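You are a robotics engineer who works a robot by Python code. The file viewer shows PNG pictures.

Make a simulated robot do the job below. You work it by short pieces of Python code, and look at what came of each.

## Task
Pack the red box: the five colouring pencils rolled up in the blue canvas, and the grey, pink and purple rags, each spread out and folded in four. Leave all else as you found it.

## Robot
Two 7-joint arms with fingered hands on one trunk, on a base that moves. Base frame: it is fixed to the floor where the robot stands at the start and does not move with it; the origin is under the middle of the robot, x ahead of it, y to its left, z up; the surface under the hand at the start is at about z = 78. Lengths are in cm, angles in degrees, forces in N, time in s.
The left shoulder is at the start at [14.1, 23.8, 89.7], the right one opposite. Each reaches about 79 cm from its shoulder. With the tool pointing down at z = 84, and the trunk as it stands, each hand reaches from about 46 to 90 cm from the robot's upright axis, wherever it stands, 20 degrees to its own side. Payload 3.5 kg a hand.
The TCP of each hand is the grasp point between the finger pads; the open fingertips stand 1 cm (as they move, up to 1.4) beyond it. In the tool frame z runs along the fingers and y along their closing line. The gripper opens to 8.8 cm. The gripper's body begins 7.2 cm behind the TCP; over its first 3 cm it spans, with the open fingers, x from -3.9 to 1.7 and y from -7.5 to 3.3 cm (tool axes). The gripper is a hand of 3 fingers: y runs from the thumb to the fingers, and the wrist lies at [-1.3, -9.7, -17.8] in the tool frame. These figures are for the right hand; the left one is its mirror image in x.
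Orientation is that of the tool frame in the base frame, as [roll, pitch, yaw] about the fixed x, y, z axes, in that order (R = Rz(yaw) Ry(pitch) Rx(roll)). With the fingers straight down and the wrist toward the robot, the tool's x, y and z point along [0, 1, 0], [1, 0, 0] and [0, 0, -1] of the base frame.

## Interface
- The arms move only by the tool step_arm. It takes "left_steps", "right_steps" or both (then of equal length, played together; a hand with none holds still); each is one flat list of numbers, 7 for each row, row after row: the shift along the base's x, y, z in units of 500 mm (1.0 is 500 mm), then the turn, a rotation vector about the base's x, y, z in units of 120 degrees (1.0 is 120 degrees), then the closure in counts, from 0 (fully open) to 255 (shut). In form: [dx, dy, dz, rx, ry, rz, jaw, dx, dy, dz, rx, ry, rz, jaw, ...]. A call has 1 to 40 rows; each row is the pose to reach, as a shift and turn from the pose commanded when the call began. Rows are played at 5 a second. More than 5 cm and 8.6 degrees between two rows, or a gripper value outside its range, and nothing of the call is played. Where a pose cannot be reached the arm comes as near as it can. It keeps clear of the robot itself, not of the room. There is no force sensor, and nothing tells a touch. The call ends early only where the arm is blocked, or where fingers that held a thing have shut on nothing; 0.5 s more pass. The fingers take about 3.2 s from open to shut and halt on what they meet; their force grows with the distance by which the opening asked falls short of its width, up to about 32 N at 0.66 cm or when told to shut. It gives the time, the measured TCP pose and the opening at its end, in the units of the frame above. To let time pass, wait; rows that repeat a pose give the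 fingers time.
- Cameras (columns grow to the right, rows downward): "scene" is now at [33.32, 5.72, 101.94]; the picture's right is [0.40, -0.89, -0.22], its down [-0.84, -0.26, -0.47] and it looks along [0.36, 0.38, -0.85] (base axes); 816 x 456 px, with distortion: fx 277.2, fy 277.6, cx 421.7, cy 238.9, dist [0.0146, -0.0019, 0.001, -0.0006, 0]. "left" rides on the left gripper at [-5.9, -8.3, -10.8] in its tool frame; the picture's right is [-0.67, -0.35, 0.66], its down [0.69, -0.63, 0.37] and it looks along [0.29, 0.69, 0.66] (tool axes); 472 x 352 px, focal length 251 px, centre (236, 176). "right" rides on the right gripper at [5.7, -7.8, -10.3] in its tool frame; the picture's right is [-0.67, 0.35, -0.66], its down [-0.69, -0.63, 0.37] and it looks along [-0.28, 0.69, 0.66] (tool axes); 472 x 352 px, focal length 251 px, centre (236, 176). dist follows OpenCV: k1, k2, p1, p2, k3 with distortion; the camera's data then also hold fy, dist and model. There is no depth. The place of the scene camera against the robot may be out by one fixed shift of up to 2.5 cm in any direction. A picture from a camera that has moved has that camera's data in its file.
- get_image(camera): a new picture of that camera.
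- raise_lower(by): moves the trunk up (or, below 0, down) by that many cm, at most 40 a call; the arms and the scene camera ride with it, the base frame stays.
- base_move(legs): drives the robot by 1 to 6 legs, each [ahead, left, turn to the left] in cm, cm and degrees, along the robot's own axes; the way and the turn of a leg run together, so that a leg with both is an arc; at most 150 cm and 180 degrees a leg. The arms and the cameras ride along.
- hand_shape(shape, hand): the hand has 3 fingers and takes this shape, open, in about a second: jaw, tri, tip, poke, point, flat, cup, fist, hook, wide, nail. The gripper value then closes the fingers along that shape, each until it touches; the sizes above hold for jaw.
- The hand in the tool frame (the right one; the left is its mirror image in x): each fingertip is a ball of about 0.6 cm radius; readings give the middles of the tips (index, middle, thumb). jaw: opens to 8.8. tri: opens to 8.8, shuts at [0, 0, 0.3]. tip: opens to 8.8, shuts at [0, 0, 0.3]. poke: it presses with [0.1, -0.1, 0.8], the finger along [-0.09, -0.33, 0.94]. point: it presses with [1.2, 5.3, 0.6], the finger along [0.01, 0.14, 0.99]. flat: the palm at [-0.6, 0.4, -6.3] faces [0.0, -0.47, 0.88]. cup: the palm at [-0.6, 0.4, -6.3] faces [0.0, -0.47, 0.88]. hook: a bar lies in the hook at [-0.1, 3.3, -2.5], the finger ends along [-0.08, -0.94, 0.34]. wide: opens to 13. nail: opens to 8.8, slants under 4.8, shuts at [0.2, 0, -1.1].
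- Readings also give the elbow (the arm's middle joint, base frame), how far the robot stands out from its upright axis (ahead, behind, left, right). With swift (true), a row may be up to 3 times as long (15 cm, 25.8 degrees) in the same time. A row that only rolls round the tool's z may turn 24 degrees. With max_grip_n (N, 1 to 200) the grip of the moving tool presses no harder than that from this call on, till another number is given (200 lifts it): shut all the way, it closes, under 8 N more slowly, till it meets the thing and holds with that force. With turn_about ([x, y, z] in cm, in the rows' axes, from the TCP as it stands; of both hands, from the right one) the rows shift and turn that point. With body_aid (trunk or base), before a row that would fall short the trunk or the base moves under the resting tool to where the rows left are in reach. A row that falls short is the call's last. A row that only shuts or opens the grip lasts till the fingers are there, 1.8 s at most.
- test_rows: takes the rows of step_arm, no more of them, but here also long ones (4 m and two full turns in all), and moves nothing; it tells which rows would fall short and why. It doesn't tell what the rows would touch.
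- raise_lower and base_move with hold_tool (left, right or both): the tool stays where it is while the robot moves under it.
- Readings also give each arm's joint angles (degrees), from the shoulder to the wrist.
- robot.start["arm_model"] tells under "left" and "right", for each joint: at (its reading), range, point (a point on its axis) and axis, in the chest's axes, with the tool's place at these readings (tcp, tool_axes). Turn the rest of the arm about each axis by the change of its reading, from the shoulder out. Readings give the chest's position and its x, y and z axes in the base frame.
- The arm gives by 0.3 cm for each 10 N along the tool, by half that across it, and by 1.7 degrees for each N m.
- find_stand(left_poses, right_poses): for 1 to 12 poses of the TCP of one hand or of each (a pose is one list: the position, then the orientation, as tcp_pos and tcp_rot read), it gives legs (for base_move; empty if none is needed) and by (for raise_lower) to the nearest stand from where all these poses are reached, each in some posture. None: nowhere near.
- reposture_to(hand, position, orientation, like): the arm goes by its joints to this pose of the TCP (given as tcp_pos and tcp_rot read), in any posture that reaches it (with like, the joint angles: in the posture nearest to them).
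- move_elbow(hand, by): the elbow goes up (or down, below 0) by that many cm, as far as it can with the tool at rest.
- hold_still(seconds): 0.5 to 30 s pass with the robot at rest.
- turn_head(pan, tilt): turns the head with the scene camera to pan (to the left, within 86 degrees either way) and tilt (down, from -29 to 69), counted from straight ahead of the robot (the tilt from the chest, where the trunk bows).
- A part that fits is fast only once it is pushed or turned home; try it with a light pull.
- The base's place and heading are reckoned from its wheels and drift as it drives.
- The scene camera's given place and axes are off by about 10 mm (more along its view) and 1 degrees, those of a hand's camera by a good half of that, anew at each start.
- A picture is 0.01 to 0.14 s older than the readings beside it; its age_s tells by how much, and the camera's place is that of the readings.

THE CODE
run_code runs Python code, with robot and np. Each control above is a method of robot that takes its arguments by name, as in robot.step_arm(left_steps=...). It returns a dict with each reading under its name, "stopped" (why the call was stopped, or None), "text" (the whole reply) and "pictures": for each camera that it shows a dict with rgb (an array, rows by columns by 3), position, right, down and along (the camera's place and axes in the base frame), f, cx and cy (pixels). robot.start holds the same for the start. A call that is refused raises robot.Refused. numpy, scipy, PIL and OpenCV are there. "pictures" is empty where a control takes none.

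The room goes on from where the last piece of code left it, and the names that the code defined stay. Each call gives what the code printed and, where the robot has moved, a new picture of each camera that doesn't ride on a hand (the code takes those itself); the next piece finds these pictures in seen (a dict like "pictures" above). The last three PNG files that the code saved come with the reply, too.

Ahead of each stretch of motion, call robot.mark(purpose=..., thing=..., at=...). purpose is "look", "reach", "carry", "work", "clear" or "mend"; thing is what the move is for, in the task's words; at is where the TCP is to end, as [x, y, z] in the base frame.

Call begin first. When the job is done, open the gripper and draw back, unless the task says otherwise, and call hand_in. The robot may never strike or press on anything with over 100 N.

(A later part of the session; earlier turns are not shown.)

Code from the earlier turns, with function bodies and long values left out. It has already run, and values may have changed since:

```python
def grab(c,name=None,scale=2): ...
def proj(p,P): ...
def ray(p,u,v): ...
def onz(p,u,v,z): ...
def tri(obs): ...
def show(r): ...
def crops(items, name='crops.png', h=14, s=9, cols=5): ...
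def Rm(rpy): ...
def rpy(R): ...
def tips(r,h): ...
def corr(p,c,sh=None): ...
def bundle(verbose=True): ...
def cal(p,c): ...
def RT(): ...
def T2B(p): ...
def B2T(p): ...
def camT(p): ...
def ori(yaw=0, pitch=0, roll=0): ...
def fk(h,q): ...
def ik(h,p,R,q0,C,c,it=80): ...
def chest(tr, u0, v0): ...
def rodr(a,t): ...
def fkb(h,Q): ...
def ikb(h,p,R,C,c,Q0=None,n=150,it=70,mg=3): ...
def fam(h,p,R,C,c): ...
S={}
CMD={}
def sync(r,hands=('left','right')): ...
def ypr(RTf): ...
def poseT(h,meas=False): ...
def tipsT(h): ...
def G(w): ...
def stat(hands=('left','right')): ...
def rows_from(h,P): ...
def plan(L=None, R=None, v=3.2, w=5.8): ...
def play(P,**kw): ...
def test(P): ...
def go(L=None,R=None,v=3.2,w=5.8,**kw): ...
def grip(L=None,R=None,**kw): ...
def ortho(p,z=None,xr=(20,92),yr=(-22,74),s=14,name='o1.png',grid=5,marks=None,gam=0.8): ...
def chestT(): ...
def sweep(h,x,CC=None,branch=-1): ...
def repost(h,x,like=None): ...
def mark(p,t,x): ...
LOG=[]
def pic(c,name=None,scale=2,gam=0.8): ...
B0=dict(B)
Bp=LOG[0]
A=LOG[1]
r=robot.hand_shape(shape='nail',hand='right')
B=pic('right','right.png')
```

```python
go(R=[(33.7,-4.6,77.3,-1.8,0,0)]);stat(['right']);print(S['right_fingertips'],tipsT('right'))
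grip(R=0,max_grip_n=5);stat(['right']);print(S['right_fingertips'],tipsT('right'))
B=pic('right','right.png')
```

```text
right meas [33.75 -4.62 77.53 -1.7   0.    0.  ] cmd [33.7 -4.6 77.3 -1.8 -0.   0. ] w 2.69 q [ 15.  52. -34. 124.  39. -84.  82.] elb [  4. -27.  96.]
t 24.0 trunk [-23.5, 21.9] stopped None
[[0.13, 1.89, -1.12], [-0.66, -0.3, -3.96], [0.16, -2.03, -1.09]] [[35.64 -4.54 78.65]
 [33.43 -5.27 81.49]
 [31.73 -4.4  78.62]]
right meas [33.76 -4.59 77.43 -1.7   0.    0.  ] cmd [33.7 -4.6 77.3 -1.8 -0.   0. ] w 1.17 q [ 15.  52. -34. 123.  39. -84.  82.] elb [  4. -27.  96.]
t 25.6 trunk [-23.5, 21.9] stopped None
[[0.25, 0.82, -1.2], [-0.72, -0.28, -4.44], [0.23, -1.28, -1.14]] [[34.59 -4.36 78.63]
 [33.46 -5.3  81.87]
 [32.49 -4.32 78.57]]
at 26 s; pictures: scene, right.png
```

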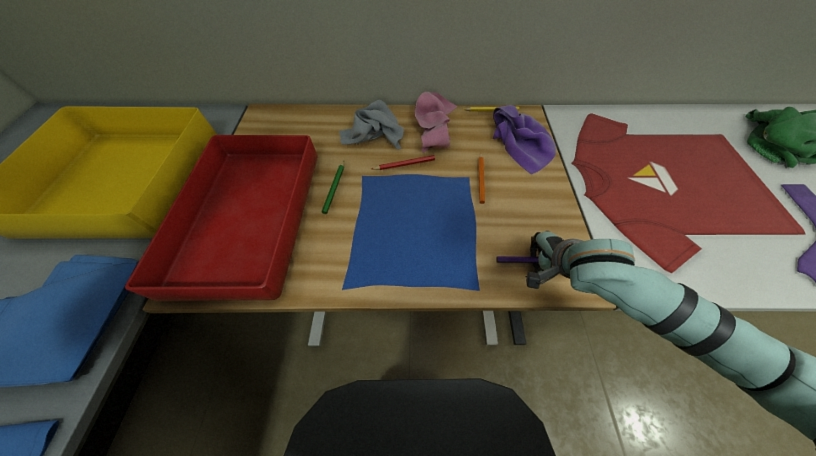

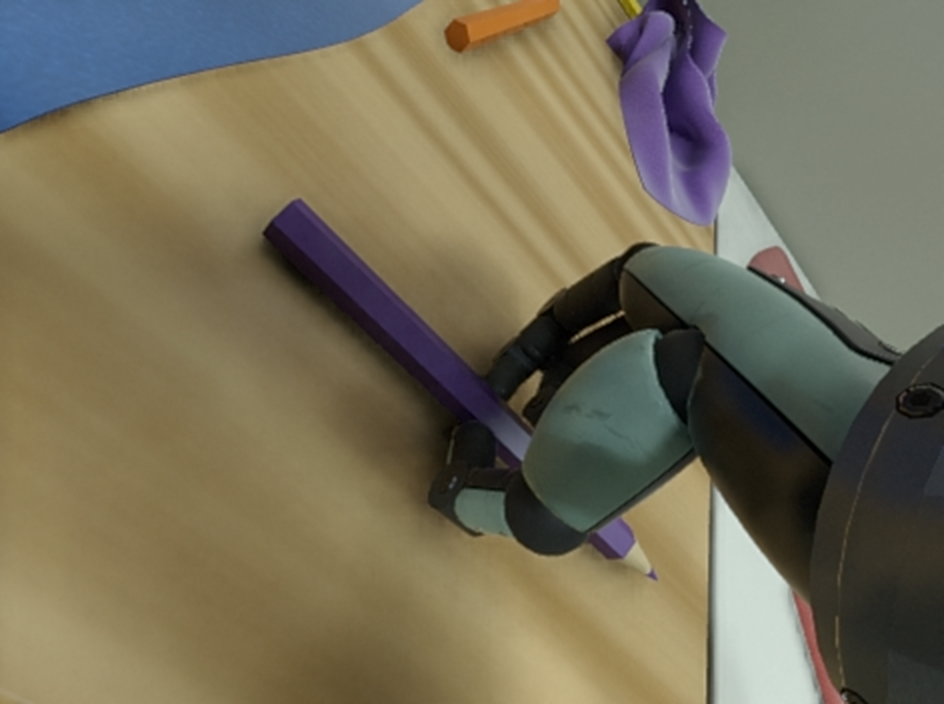

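```python
ZT=78.05
mark('carry','purple pencil',(36.5,21.4,77.7))
ok=go(R=[(33.75,-4.55,79.3,-1.8,0,0,None,0.7),(34.6,3,82,-1,0,0),(36.3,18,81.5,0,0,0),(36.5,21.4,79.3,0,0,0,None,2)]);stat(['right']);print(tipsT('right'))
B=pic('right','right.png');ortho(B,z=tipsT('right')[[0,2],2].mean()+.05,xr=(25,50),yr=(3,38),s=30,name='o1.png',marks=list(tipsT('right')))
```

```text
right meas [36.46 21.42 79.3   0.1  -0.1  -0.3 ] cmd [36.5 21.4 79.3  0.  -0.   0. ] w 1.05 q [  39.   11.  -52.  102.   36. -114.  101.] elb [15. -6. 91.]
t 28.8 trunk [-23.5, 21.9] stopped None
[[37.34 21.71 80.46]
 [36.17 20.78 83.95]
 [35.18 21.66 80.44]]
at 29 s; pictures: scene, right.png, o1.png
```

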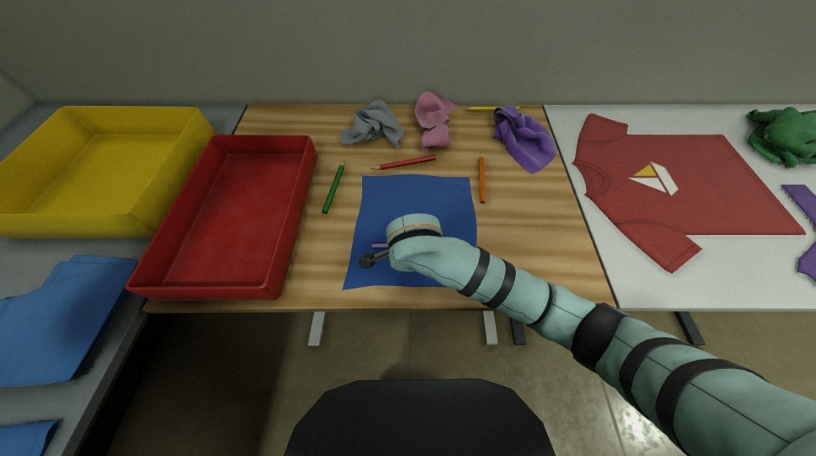

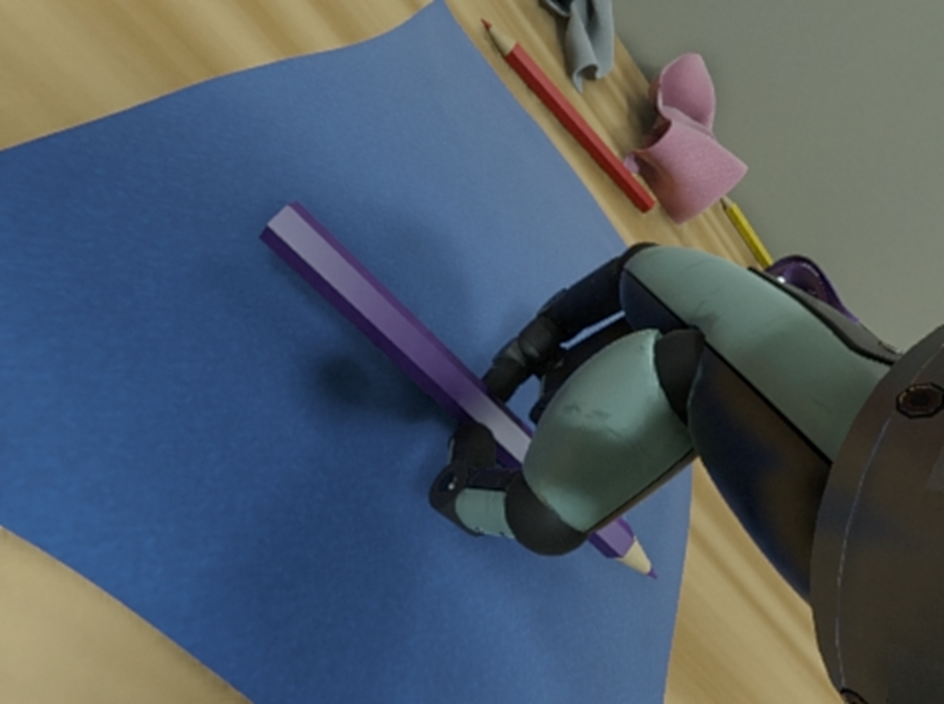

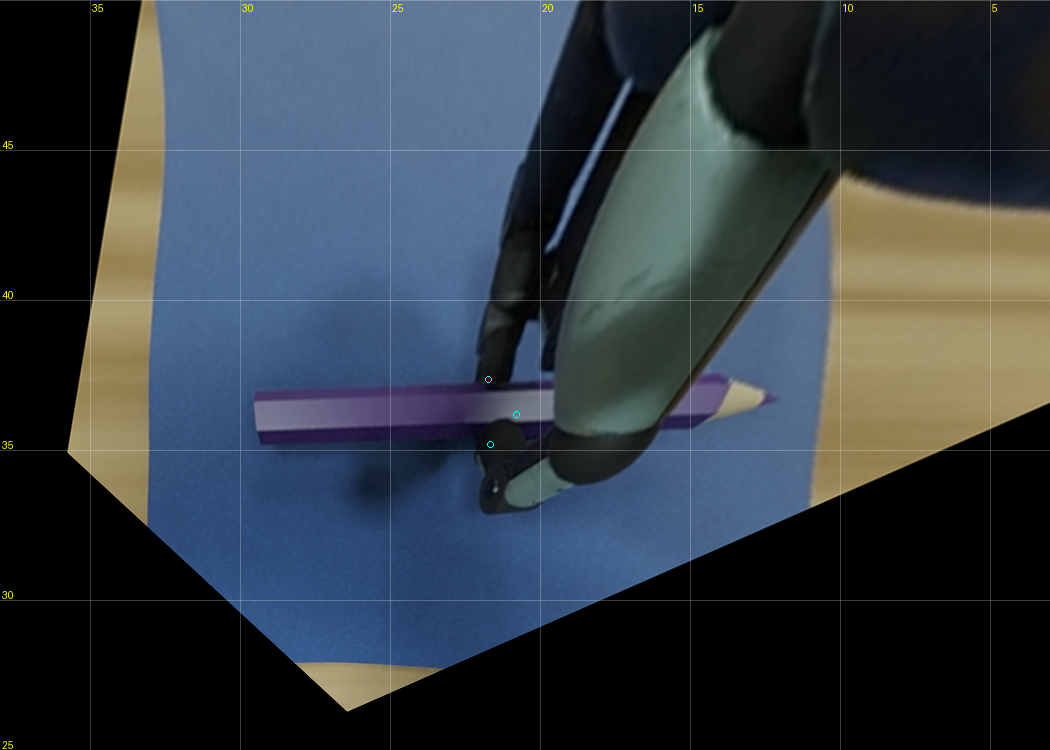

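```python
go(R=[(36.4,21.4,77.75,-1.9,0,0,None,1.0)])
mark('clear','purple pencil',(36.4,21.4,81))
grip(R=2.2)
mark('reach','orange pencil',(56.3,3.8,77.5))
P=plan(R=[(36.4,21.4,81,0,0,0,None,2),(52,5,94,70,0,0,2.6)]);print(test(P))
play(P);stat()
A=pic('scene');ortho(A,z=ZT+.7,xr=(22,70),yr=(-5,48),s=20,name='o1.png')
```

```text
every row is in reach
right fingertips at the last pose, as now bent (base frame): [[49.9, 17.5, 95.1], [50.4, 15.2, 98.2], [49.4, 14.1, 95.2]]
left meas [ 31.52  59.58 118.98  -0.    -0.    -0.1 ] cmd [ 31.5   59.63 118.97  -0.    -0.    -0.1 ] w 8.78 q [-32. 104.  71. 113. 128. -96.  59.] elb [ -2.  72. 125.]
right meas [52.05  4.89 93.9  69.9   0.2   0.  ] cmd [52.  5. 94. 70. -0.  0.] w 2.57 q [ 61.  38. -28.  73. 107. -94. -11.] elb [ 24. -16. 105.]
t 34.5 trunk [-23.5, 21.9] stopped None
at 35 s; pictures: scene, o1.png
```

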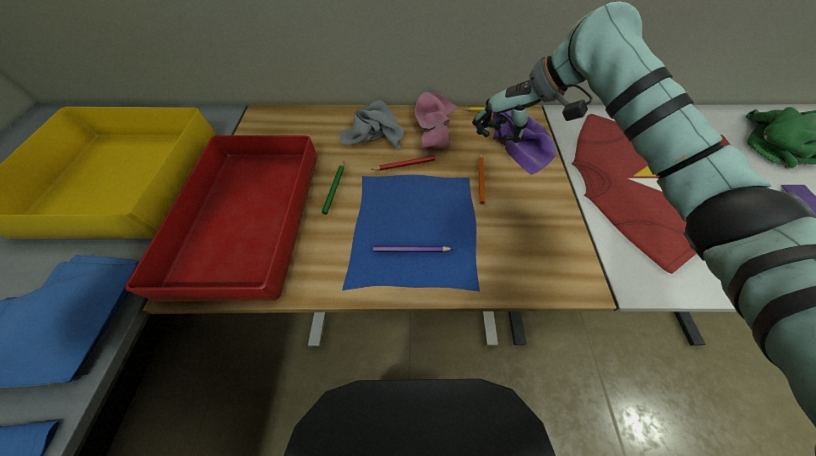

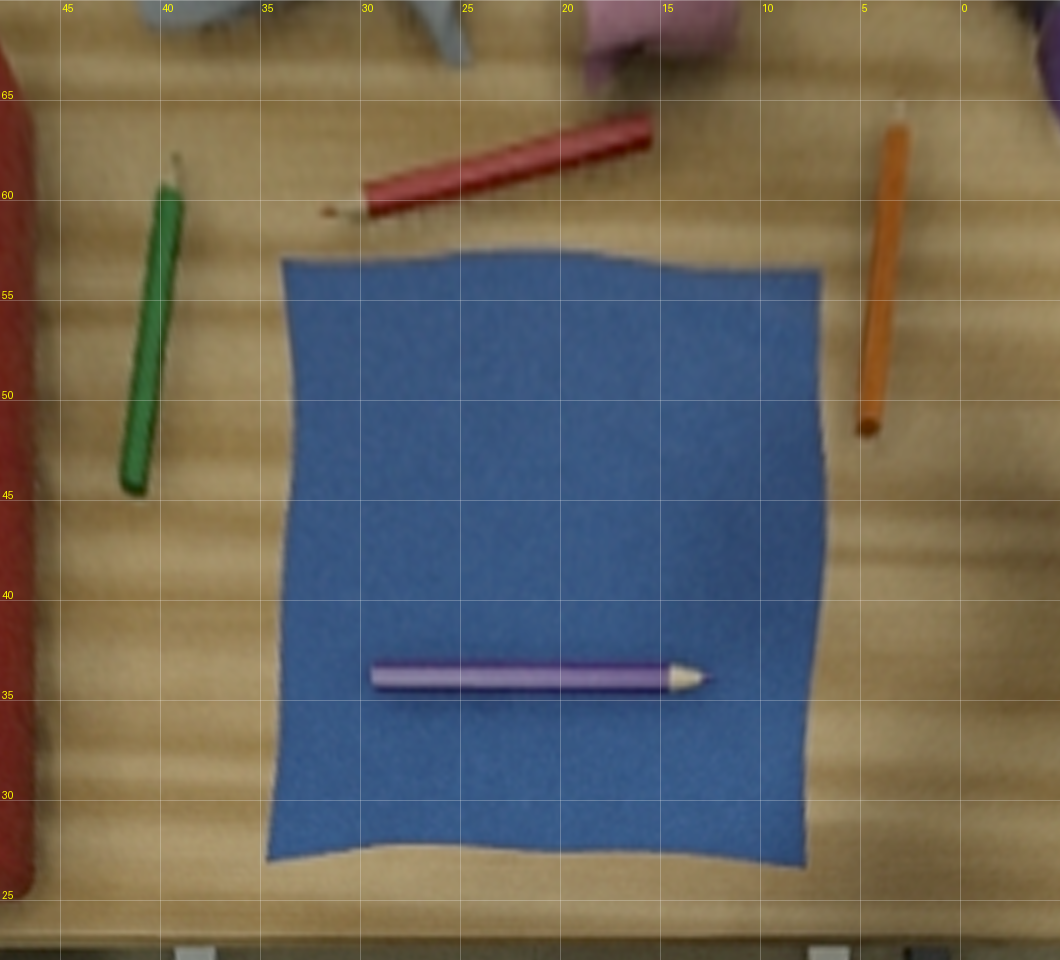

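```python
r=robot.raise_lower(by=-9);sync(r);stat()
print(chestT())
P=plan(R=[(56.3,3.8,80.5,84,0,0,2.6)]);print(test(P))
play(P);stat(['right'])
B=pic('right','right.png');ortho(B,z=78.7,xr=(44,70),yr=(-6,14),s=30,name='o1.png',marks=list(tipsT('right')))
```

```text
left meas [ 31.36  59.52 110.14   0.1    0.2   -0.2 ] cmd [ 31.36  59.52 110.14   0.1    0.2   -0.2 ] w 8.78 q [  -9.   96.   68.  118.  136. -114.   70.] elb [  2.  73. 111.]
right meas [51.96  4.9  85.15 69.8  -0.   -0.2 ] cmd [51.96  4.9  85.15 69.8  -0.   -0.2 ] w 2.57 q [ 67.  50. -35.  87. 111. -87.  -4.] elb [ 26. -21.  96.]
t 36.2 trunk [-14.5, 30.9] stopped None
(array([[ 0.97, -0.01,  0.25],
       [ 0.01,  1.  ,  0.  ],
       [-0.25, -0.  ,  0.97]]), array([ -2.86,  19.58, 106.14]))
every row is in reach
right fingertips at the last pose, as now bent (base frame): [[53.9, 17.4, 81.5], [55.0, 15.3, 84.4], [54.3, 13.7, 81.6]]
right meas [56.41  3.8  80.3  84.3   0.3   0.1 ] cmd [56.3  3.8 80.5 84.  -0.   0. ] w 2.57 q [ 72.  39. -35.  59. 119. -96. -33.] elb [ 29. -15.  96.]
t 37.2 trunk [-14.5, 30.9] stopped None
at 37 s; pictures: scene, right.png, o1.png
```

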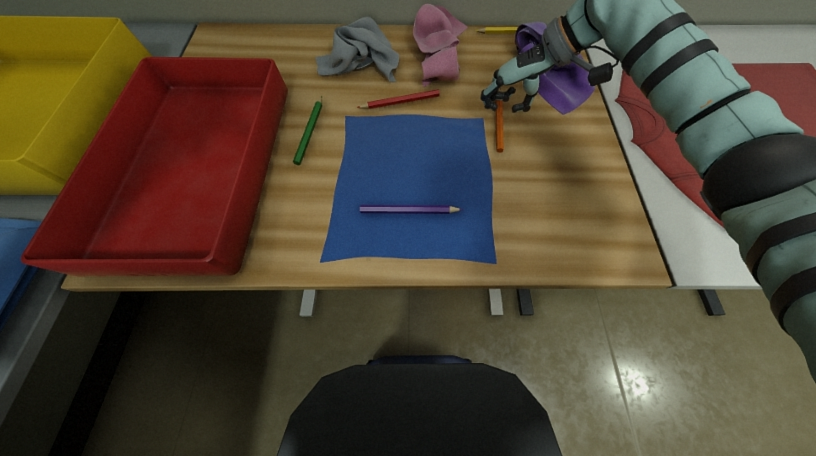

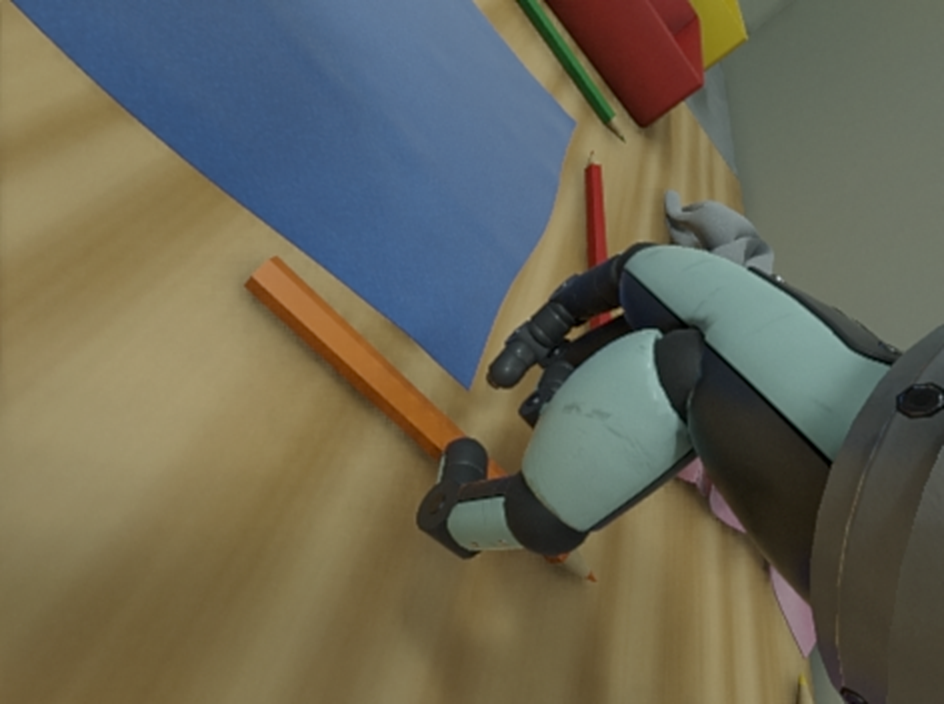

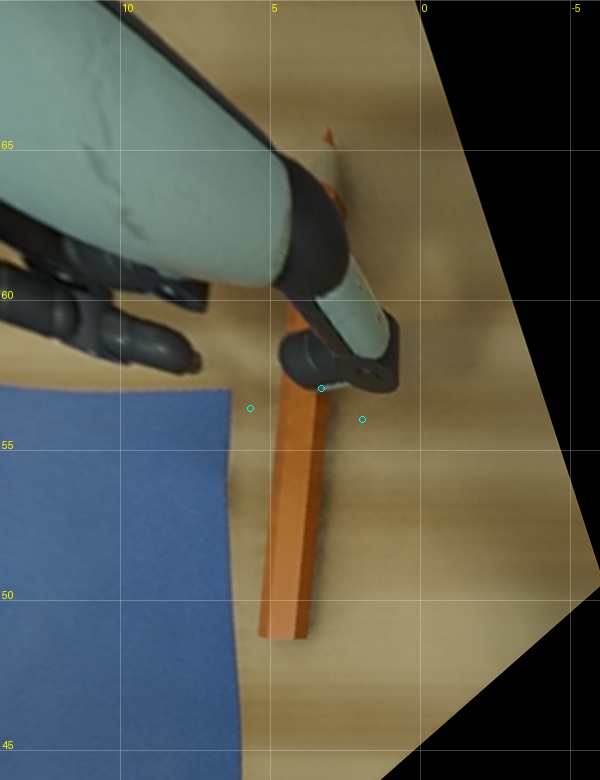

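```python
go(R=[(56.6,3.95,78.6,84.7,0,0),(56.6,3.95,77.5,84.7,0,0,None,0.6)]);stat(['right']);print(tipsT('right'))
grip(R=0,max_grip_n=5);stat(['right']);print(tipsT('right'))
if S['right_grip_width']>0.9:
    mark('carry','orange pencil',(39.3,21.4,78))
    P=plan(R=[(56.5,4,79.4,84.7,0,0,None,0.7),(52,9,83,60,0,0),(39.3,21.4,80,0,0,0)]);print(test(P))
    play(P);stat(['right']);print(tipsT('right'))
    B=pic('right','right.png');ortho(B,z=tipsT('right')[[0,2],2].mean()+.1,xr=(28,48),yr=(6,36),s=30,name='o1.png',marks=list(tipsT('right')))
```

```text
right meas [56.68  3.97 77.46 84.7   0.2   0.1 ] cmd [56.6   3.95 77.5  84.7  -0.    0.  ] w 2.61 q [ 71.  36. -34.  55. 117. -94. -38.] elb [ 29. -14.  95.]
t 38.0 trunk [-14.5, 30.9] stopped None
[[56.65  5.83 78.64]
 [57.32  3.46 81.49]
 [56.32  2.09 78.55]]
right meas [56.7   3.94 77.43 84.7   0.2   0.1 ] cmd [56.6   3.95 77.5  84.7  -0.    0.  ] w 1.09 q [ 71.  36. -34.  55. 117. -94. -38.] elb [ 29. -14.  95.]
t 39.7 trunk [-14.5, 30.9] stopped None
[[56.47  4.86 78.63]
 [57.38  3.58 81.96]
 [56.39  2.8  78.68]]
every row is in reach
right fingertips at the last pose, as now bent (base frame): [[34.9, 29.7, 81.0], [33.8, 28.5, 84.4], [32.8, 29.2, 81.1]]
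right meas [39.39 21.47 79.8   0.2   0.2  -0.1 ] cmd [39.3 21.4 80.  -0.  -0.   0. ] w 1.01 q [  70.   24.  -60.  114.   74. -134.  133.] elb [29. -8. 91.]
t 43.8 trunk [-14.5, 30.9] stopped None
[[40.41 21.79 80.86]
 [39.16 20.78 84.65]
 [38.22 21.67 81.05]]
at 44 s; pictures: scene, right.png, o1.png
```

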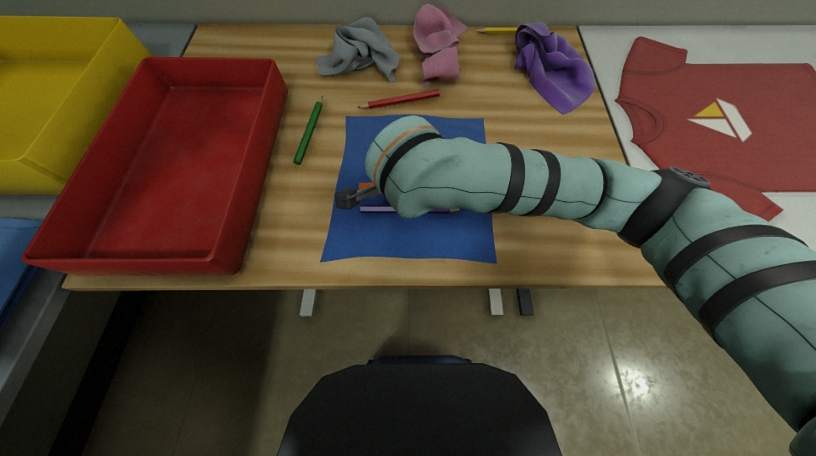

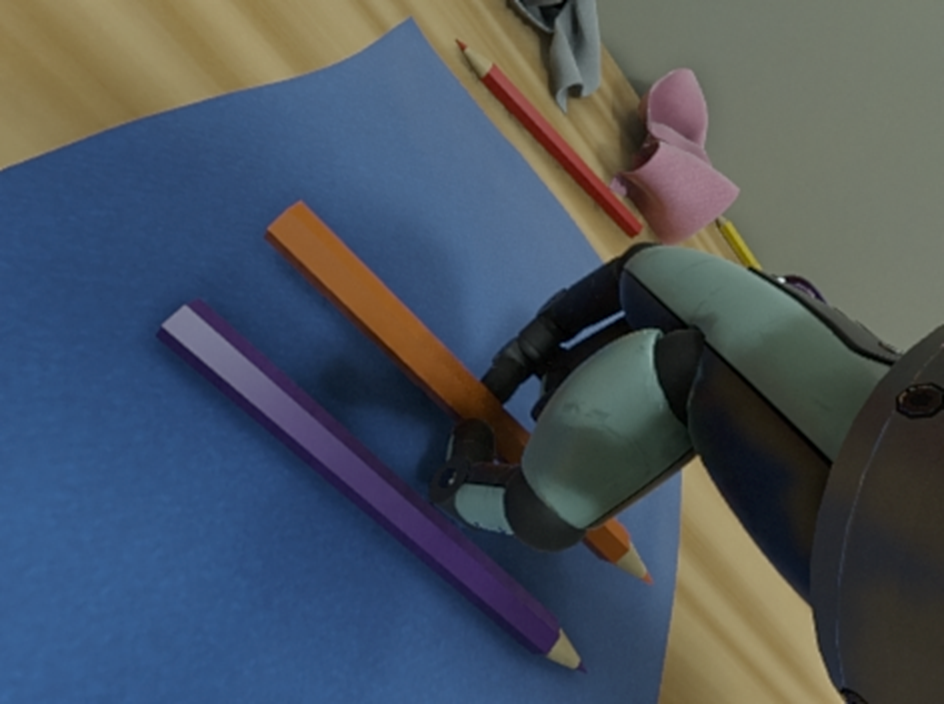

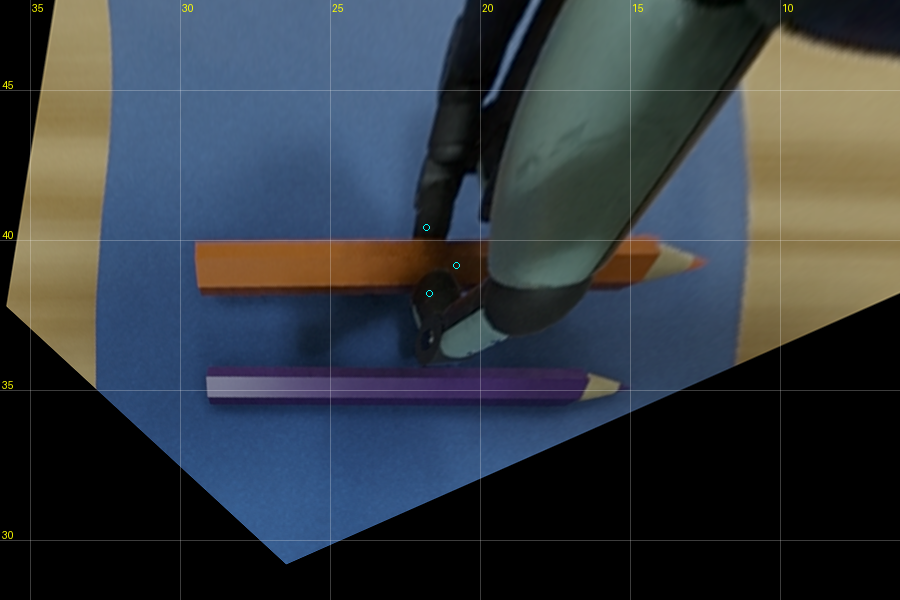

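```python
go(R=[(39.25,21.4,78.25,-0.6,0,0,None,1.0)])
grip(R=2.0)
mark('clear','orange pencil',(56,-2,98))
P=plan(R=[(39.4,21.4,81,0,0,0,None,2),(56,-2,98,0,12,0,2.2)]);print(test(P));play(P);stat(['right'])
sweep('left',(53.5,40.5,92,-97,0,0))
A=pic('scene');ortho(A,z=ZT+.7,xr=(22,70),yr=(-5,48),s=20,name='o1.png')
```

```text
every row is in reach
right fingertips at the last pose, as now bent (base frame): [[56.4, 10.3, 99.4], [54.2, 8.9, 102.5], [53.2, 9.5, 98.8]]
right meas [56.02 -1.94 97.87 -0.   11.8  -0.  ] cmd [56. -2. 98.  0. 12. -0.] w 2.15 q [  69.   54.  -25.  105.   76. -108.   79.] elb [ 26. -22.  99.]
t 49.8 trunk [-14.5, 30.9] stopped None
left (53.5, 40.5, 92, -97, 0, 0)
   [30. 51. 97.] [  76.   29.    4.   60.  136. -161.    0.]
   [ 29.  56. 101.] [  79.   45.  -28.   60.  139. -124.  -25.]
   [ 29.  59. 106.] [  90.   55.  -58.   60.  152. -104.  -40.]
   [ 32.  35. 112.] [ 119.    4.  120.   60.  -19. -144.  -74.]
   [ 31.  37. 116.] [ 127.   11.  142.   60.  -54. -122.  -90.]
at 50 s; pictures: scene, o1.png
```

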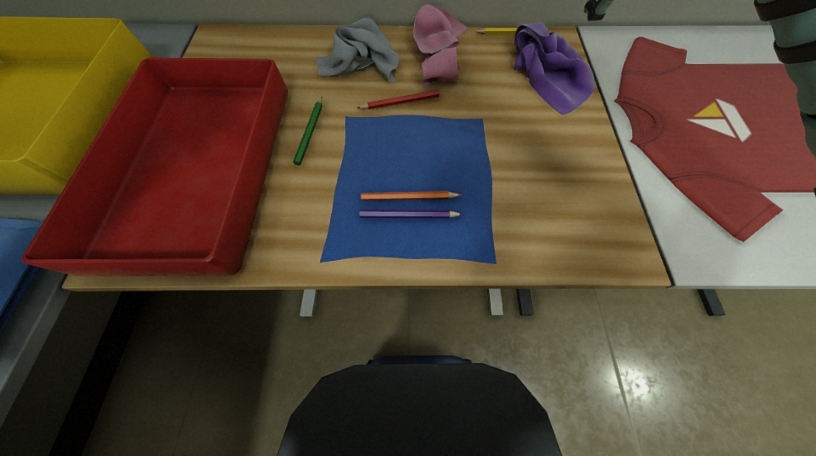

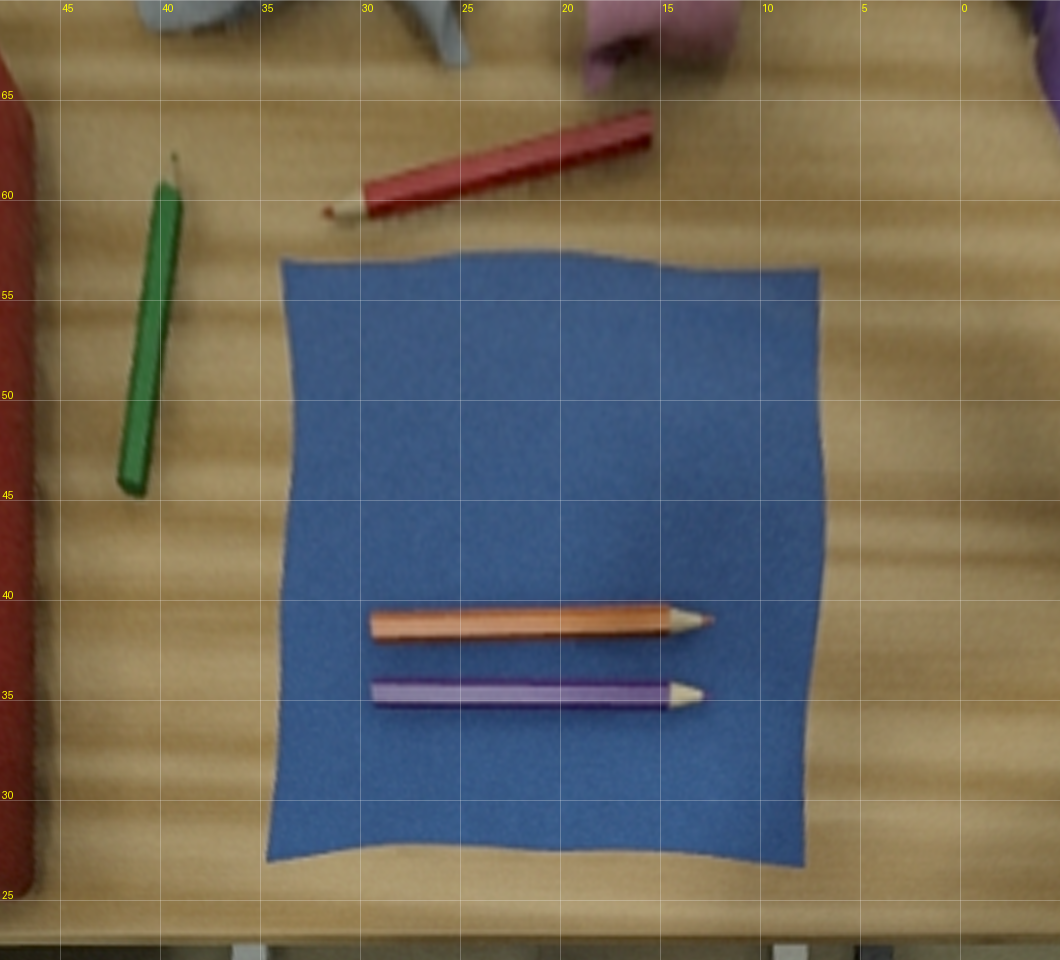

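```python
mark('reach','green pencil',(53.4,40.5,77.5))
r=robot.hand_shape(shape='nail',hand='left');sync(r,['left']);CMD['left']['g']=0
r=repost('left',(53.4,40.5,96,-97,0,0),like=[88,54,-52,62,149,-108,-36]);stat(['left'])
P=plan(L=[(53.4,40.5,81,-97,0,0,2.6)]);print(test(P));play(P);stat(['left']);print(S['left_fingertips'])
B=pic('left','left.png');ortho(B,z=78.7,xr=(42,68),yr=(28,50),s=30,name='o1.png',marks=list(tipsT('left')))
```

```text
left meas [ 53.42  40.5   95.96 -97.     0.1    0.  ] cmd [ 53.42  40.5   95.96 -97.     0.1    0.  ] w 8.78 q [  90.   55.  -50.   62.  153. -112.  -31.] elb [ 29.  59. 107.]
t 54.3 trunk [-14.5, 30.9] stopped None
every row is in reach
left fingertips at the last pose, as now bent (base frame): [[44.1, 45.9, 80.8], [44.4, 51.1, 84.9], [43.3, 55.8, 80.9]]
left meas [ 53.31  40.51  81.01 -97.     0.1    0.  ] cmd [ 53.4  40.5  81.  -97.   -0.    0. ] w 2.81 q [ 75.  49. -48.  62. 138. -99. -46.] elb [28. 58. 99.]
t 56.8 trunk [-14.5, 30.9] stopped None
[[-0.1, 1.86, -1.02], [0.75, -0.29, -3.88], [-0.12, -2.11, -1.16]]
at 57 s; pictures: scene, left.png, o1.png
```

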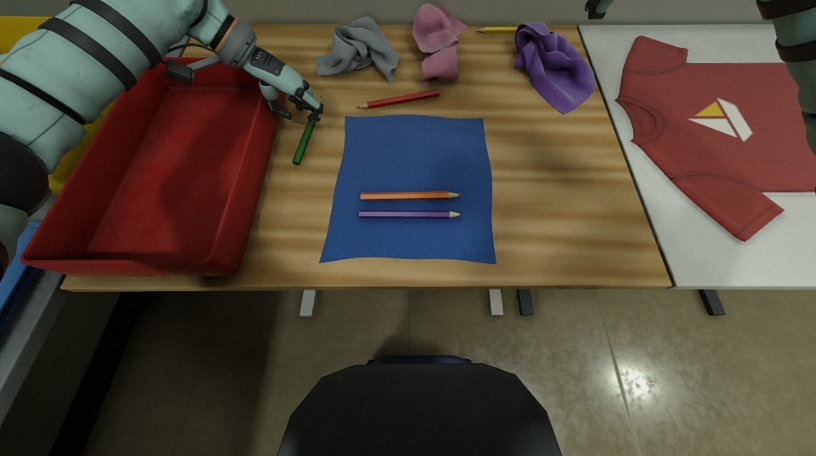

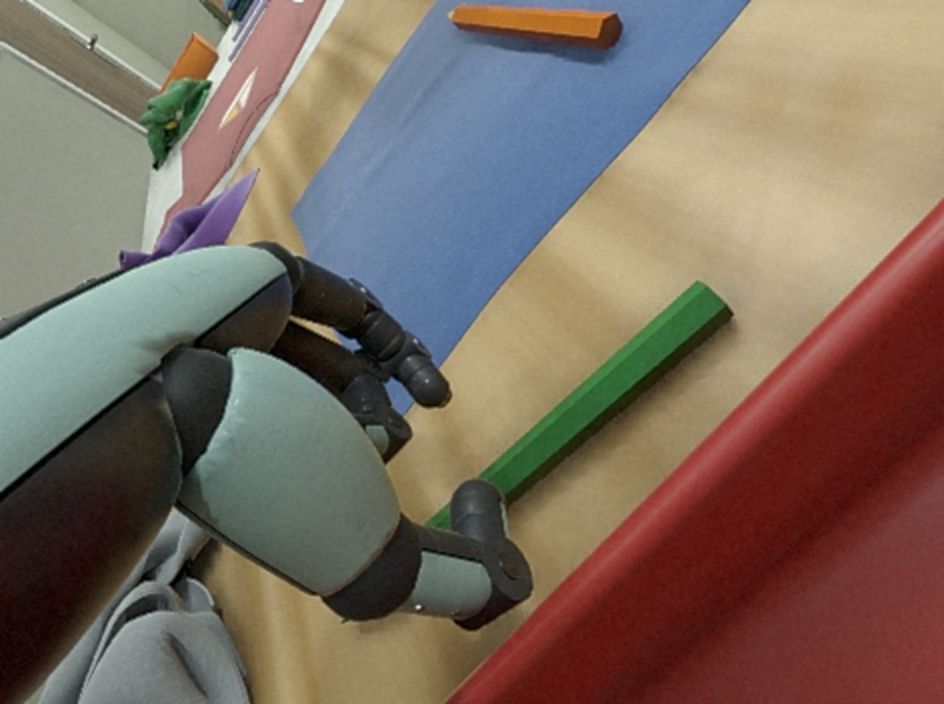

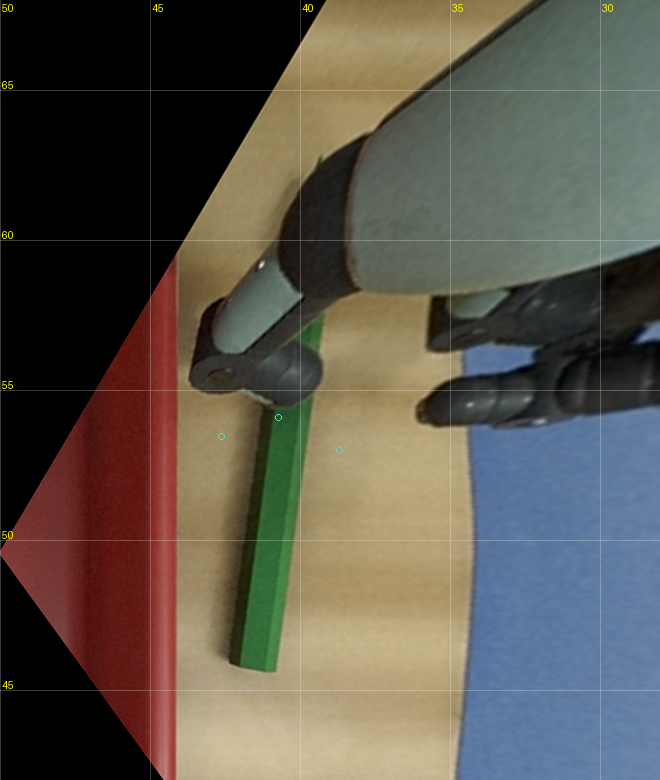

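```python
go(L=[(53.7,40.35,78.6,-97.4,0,0),(53.7,40.35,77.45,-97.4,0,0,None,0.6)]);stat(['left']);print(tipsT('left'))
grip(L=0,max_grip_n=5);stat(['left']);print(tipsT('left'))
if S['left_grip_width']>0.9:
    mark('carry','green pencil',(37.3,20.3,79))
    P=plan(L=[(53.6,40.2,79.4,-97.4,0,0,None,0.7),(50,33,83.5,-72,0,0),(37.3,20.3,80.3,0,0,0)]);t=test(P);print(t)
    if t.startswith('every'):
        play(P);stat(['left']);print(tipsT('left'))
        B=pic('left','left.png');ortho(B,z=tipsT('left')[[0,2],2].mean()+.1,xr=(28,48),yr=(6,36),s=30,name='o1.png',marks=list(tipsT('left')));ortho(B,z=78.8,xr=(28,48),yr=(6,36),s=30,name='o2.png')
```

```text
left meas [ 53.64  40.37  77.58 -97.5    0.1    0.  ] cmd [ 53.7   40.35  77.45 -97.4   -0.     0.  ] w 2.69 q [ 73.  46. -47.  56. 135. -98. -51.] elb [28. 57. 97.]
t 57.7 trunk [-14.5, 30.9] stopped None
[[53.25 38.61 78.69]
 [54.43 40.57 81.46]
 [53.77 42.33 78.85]]
left meas [ 53.64  40.38  77.53 -97.5    0.1   -0.1 ] cmd [ 53.7   40.35  77.45 -97.4   -0.     0.  ] w 0.97 q [ 73.  46. -47.  57. 135. -98. -51.] elb [28. 57. 97.]
t 59.4 trunk [-14.5, 30.9] stopped None
[[53.24 39.58 78.64]
 [54.35 40.6  81.95]
 [53.57 41.67 78.77]]
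every row is in reach
left fingertips at the last pose, as now bent (base frame): [[33.1, 27.6, 81.4], [31.8, 28.3, 84.7], [31.0, 27.2, 81.5]]
left meas [37.27 20.27 80.33 -0.1  -0.    0.  ] cmd [37.3 20.3 80.3  0.  -0.   0. ] w 0.82 q [  84.   35.  -75.  122.   80. -123.  143.] elb [31. 50. 99.]
t 63.9 trunk [-14.5, 30.9] stopped None
[[38.04 19.98 81.49]
 [36.98 21.02 85.1 ]
 [36.01 20.03 81.57]]
at 64 s; pictures: scene, left.png, o1.png, o2.png
```

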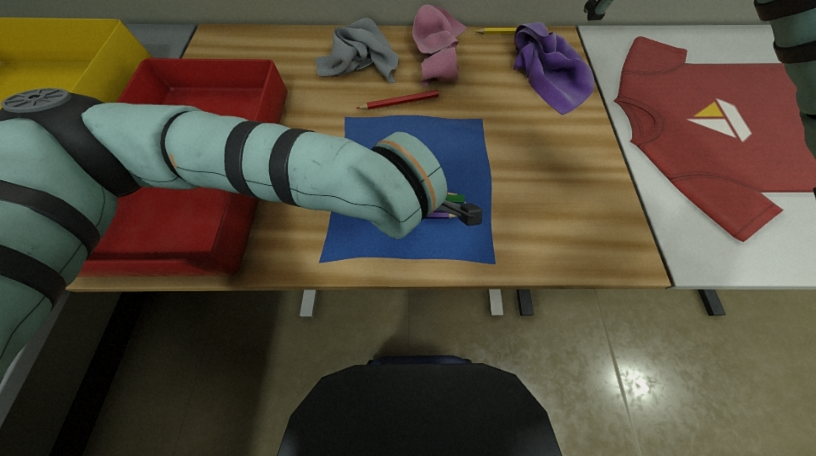

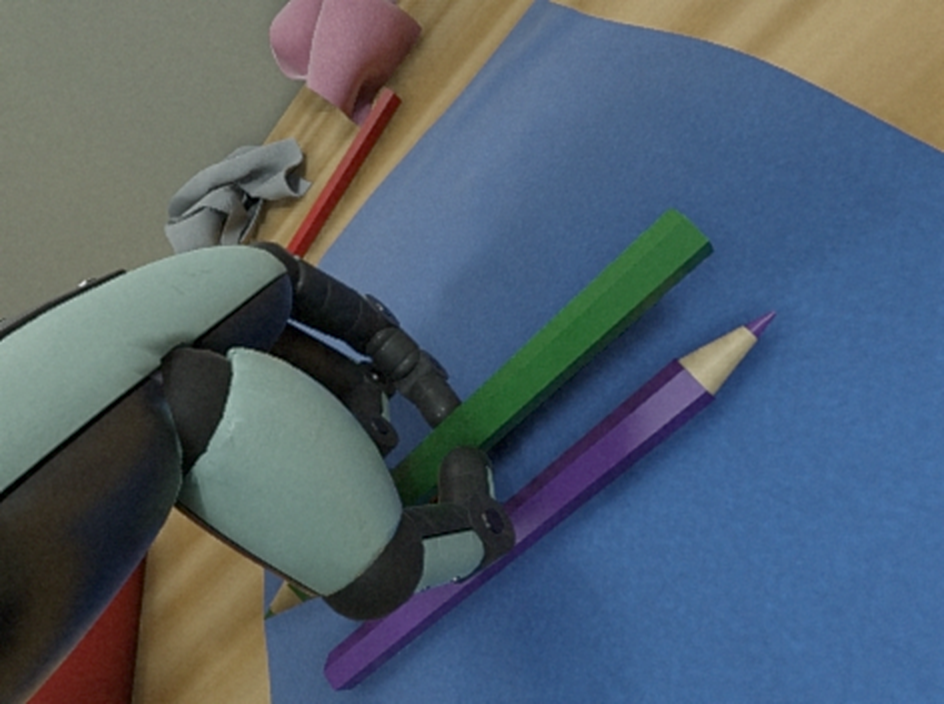

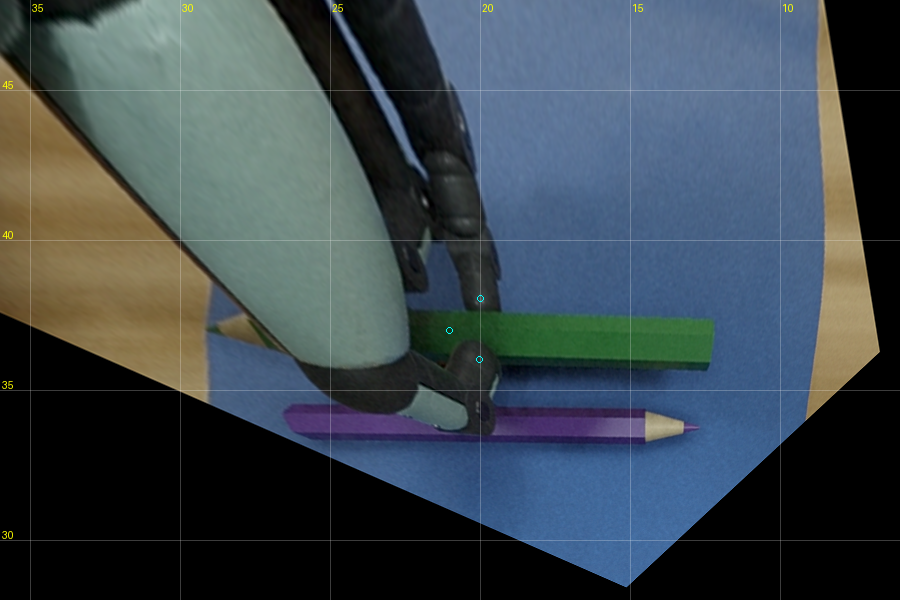

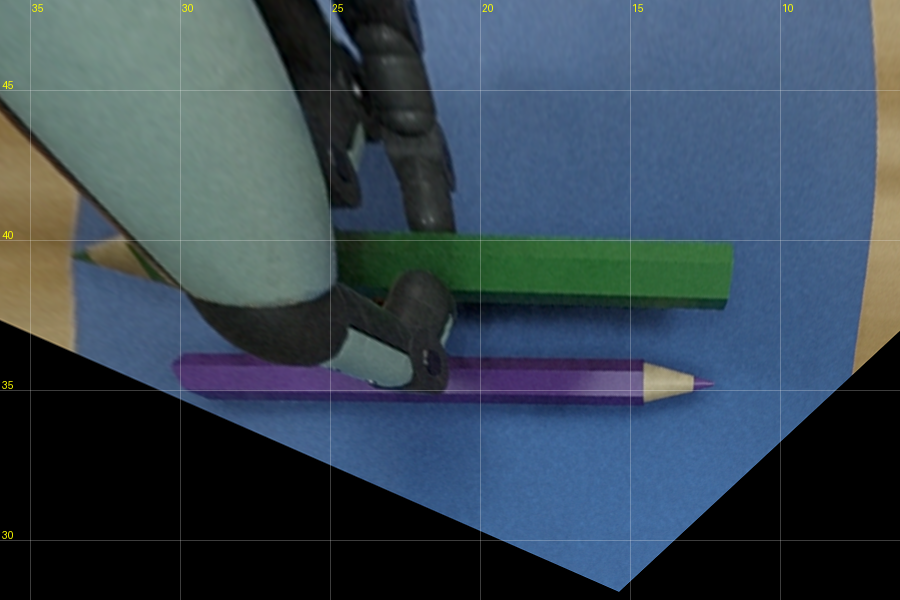

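```python
go(L=[(37.5,20.4,79.0,1.0,0,0,None,1.0)])
grip(L=2.2)
mark('reach','red pencil',(61.7,22.9,77.5))
P=plan(L=[(37.8,20.5,81.5,1,0,0,None,2),(52,22,83,9,0,0,2.6),(61.8,22.8,80.8,14.3,0,0,2.6)]);t=test(P);print(t)
if t.startswith('every'):
    play(P);stat(['left'])
    B=pic('left','left.png');ortho(B,z=78.7,xr=(52,72),yr=(8,38),s=30,name='o1.png',marks=list(tipsT('left')))
    A=pic('scene');ortho(A,z=ZT+.7,xr=(22,70),yr=(-5,48),s=20,name='o2.png')
```

```text
every row is in reach
left fingertips at the last pose, as now bent (base frame): [[57.2, 35.8, 81.8], [55.0, 35.7, 84.9], [54.1, 34.3, 82.0]]
left meas [61.77 22.79 80.86 14.4  -0.3   0.3 ] cmd [61.8 22.8 80.8 14.3 -0.   0. ] w 2.54 q [ 90.  22. -64.  60.  67. -91.  99.] elb [ 32.  43. 100.]
t 68.4 trunk [-14.5, 30.9] stopped None
at 68 s; pictures: scene, left.png, o1.png, o2.png
```

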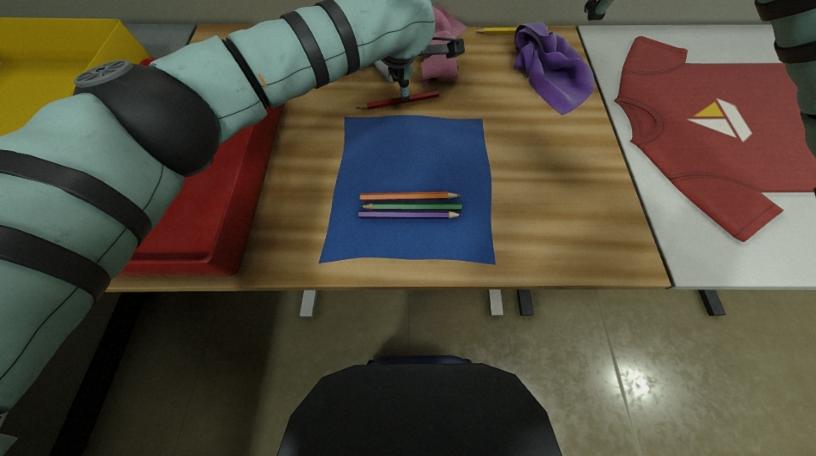

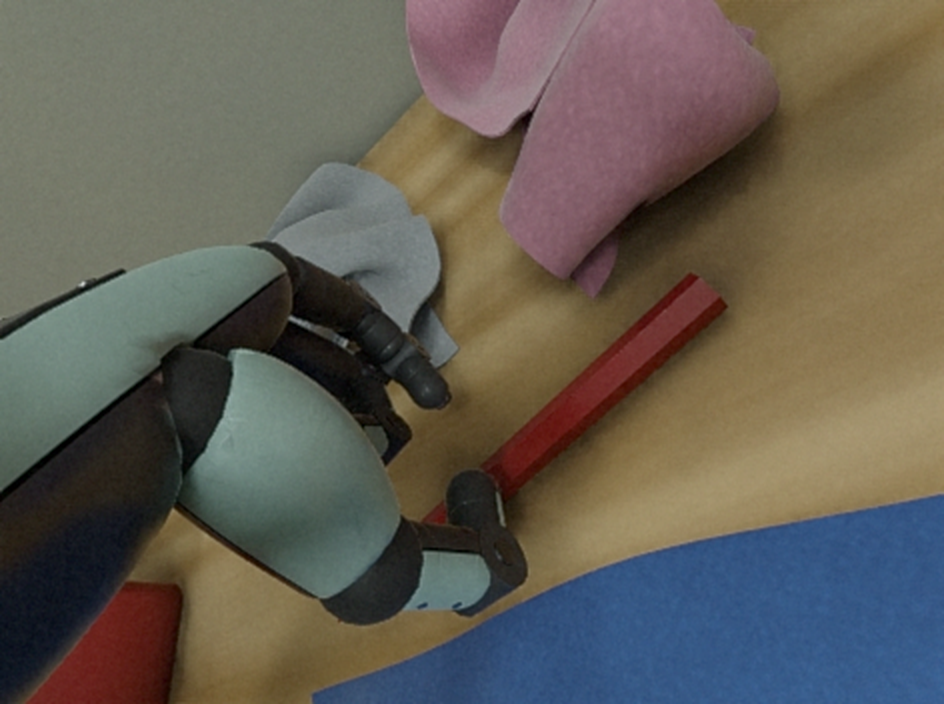

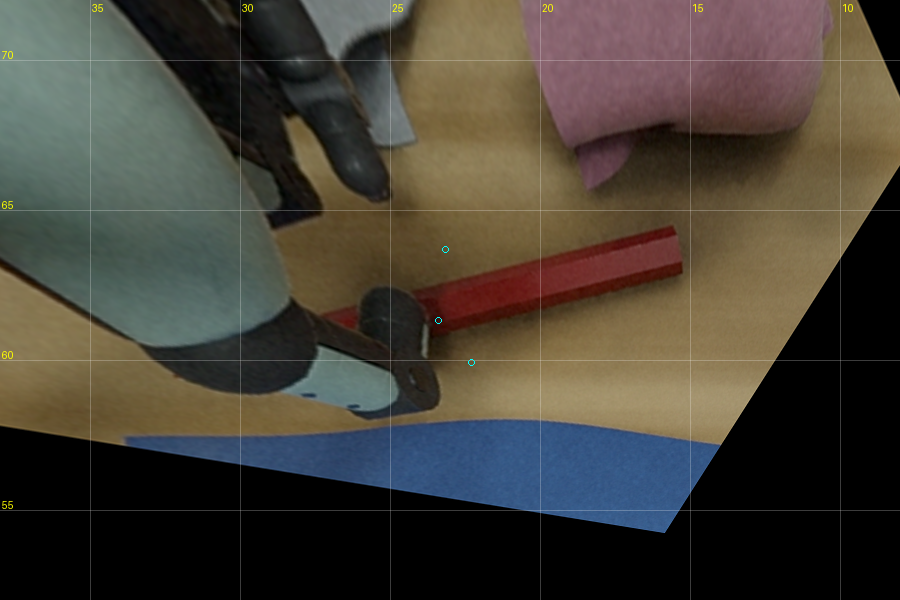

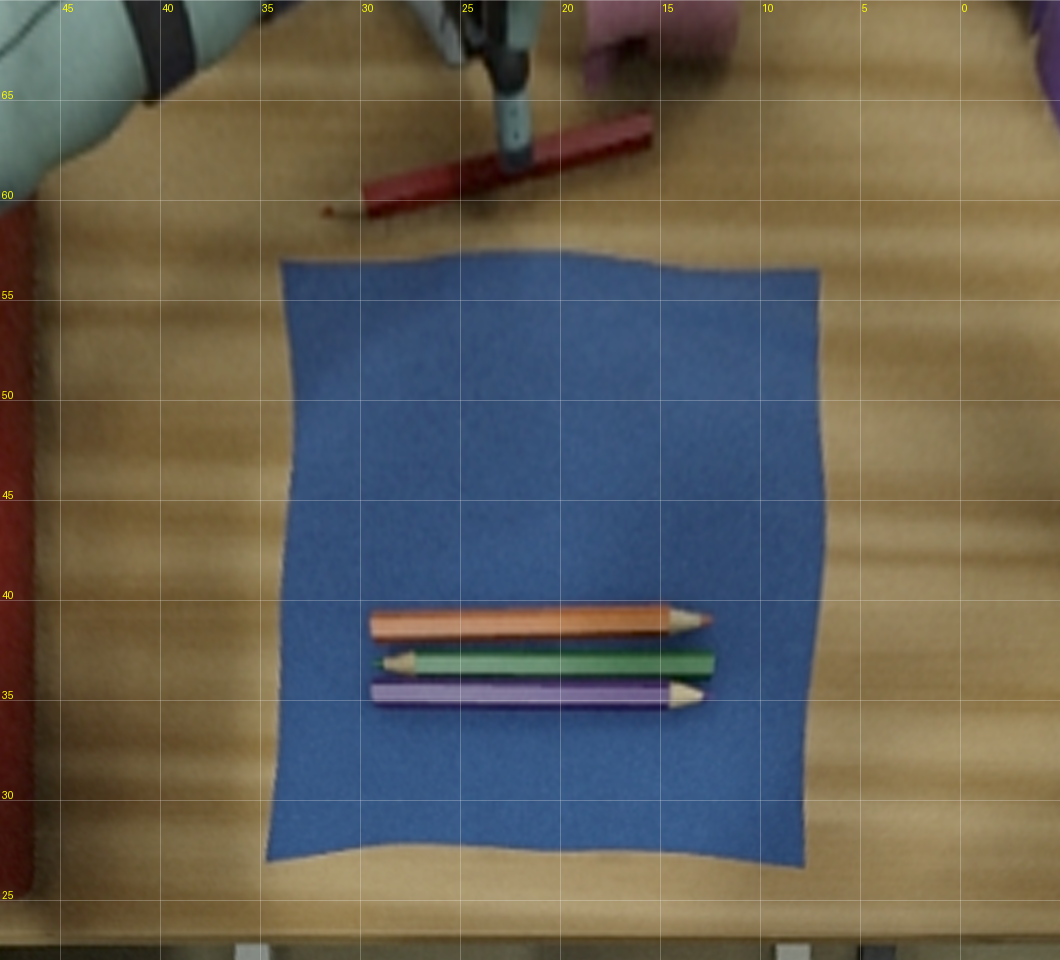

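```python
go(L=[(61.95,23.2,78.6,14,0,0),(61.95,23.2,77.4,14,0,0,None,0.6)]);stat(['left']);print(tipsT('left'))
grip(L=0,max_grip_n=5);stat(['left']);print(tipsT('left'))
if S['left_grip_width']>0.8:
    mark('carry','red pencil',(38.2,20.4,79))
    P=plan(L=[(61.8,23.2,79.3,14,0,0,None,0.7),(54,22.3,83,10,0,0),(38.3,20.4,80.4,0.5,0,0)]);t=test(P);print(t)
    if t.startswith('every'):
        play(P);stat(['left']);print(tipsT('left'))
        B=pic('left','left.png');ortho(B,z=tipsT('left')[[0,2],2].mean()-.1,xr=(28,48),yr=(6,36),s=30,name='o1.png',marks=list(tipsT('left')))
```

```text
left meas [61.95 23.12 77.54 14.    0.1   0.  ] cmd [61.95 23.2  77.4  14.   -0.    0.  ] w 2.54 q [ 87.  21. -66.  57.  63. -86.  98.] elb [32. 43. 98.]
t 69.4 trunk [-14.5, 30.9] stopped None
[[63.81 23.43 78.62]
 [61.48 23.74 81.59]
 [60.08 22.64 78.7 ]]
left meas [61.97 23.09 77.46 14.    0.1   0.  ] cmd [61.95 23.2  77.4  14.   -0.    0.  ] w 1.13 q [ 87.  21. -66.  57.  63. -86.  98.] elb [32. 43. 98.]
t 70.9 trunk [-14.5, 30.9] stopped None
[[62.92 22.93 78.69]
 [61.43 23.64 81.83]
 [60.7  22.61 78.71]]
every row is in reach
left fingertips at the last pose, as now bent (base frame): [[34.1, 27.9, 81.6], [32.7, 28.6, 84.8], [31.9, 27.5, 81.6]]
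left meas [38.23 20.35 80.4   0.7  -0.2   0.3 ] cmd [38.3 20.4 80.4  0.5 -0.   0. ] w 0.9 q [  83.   34.  -74.  120.   80. -123.  141.] elb [31. 50. 98.]
t 73.5 trunk [-14.5, 30.9] stopped None
[[39.02 20.05 81.45]
 [38.02 21.08 85.18]
 [37.08 20.19 81.57]]
at 74 s; pictures: scene, left.png, o1.png
```

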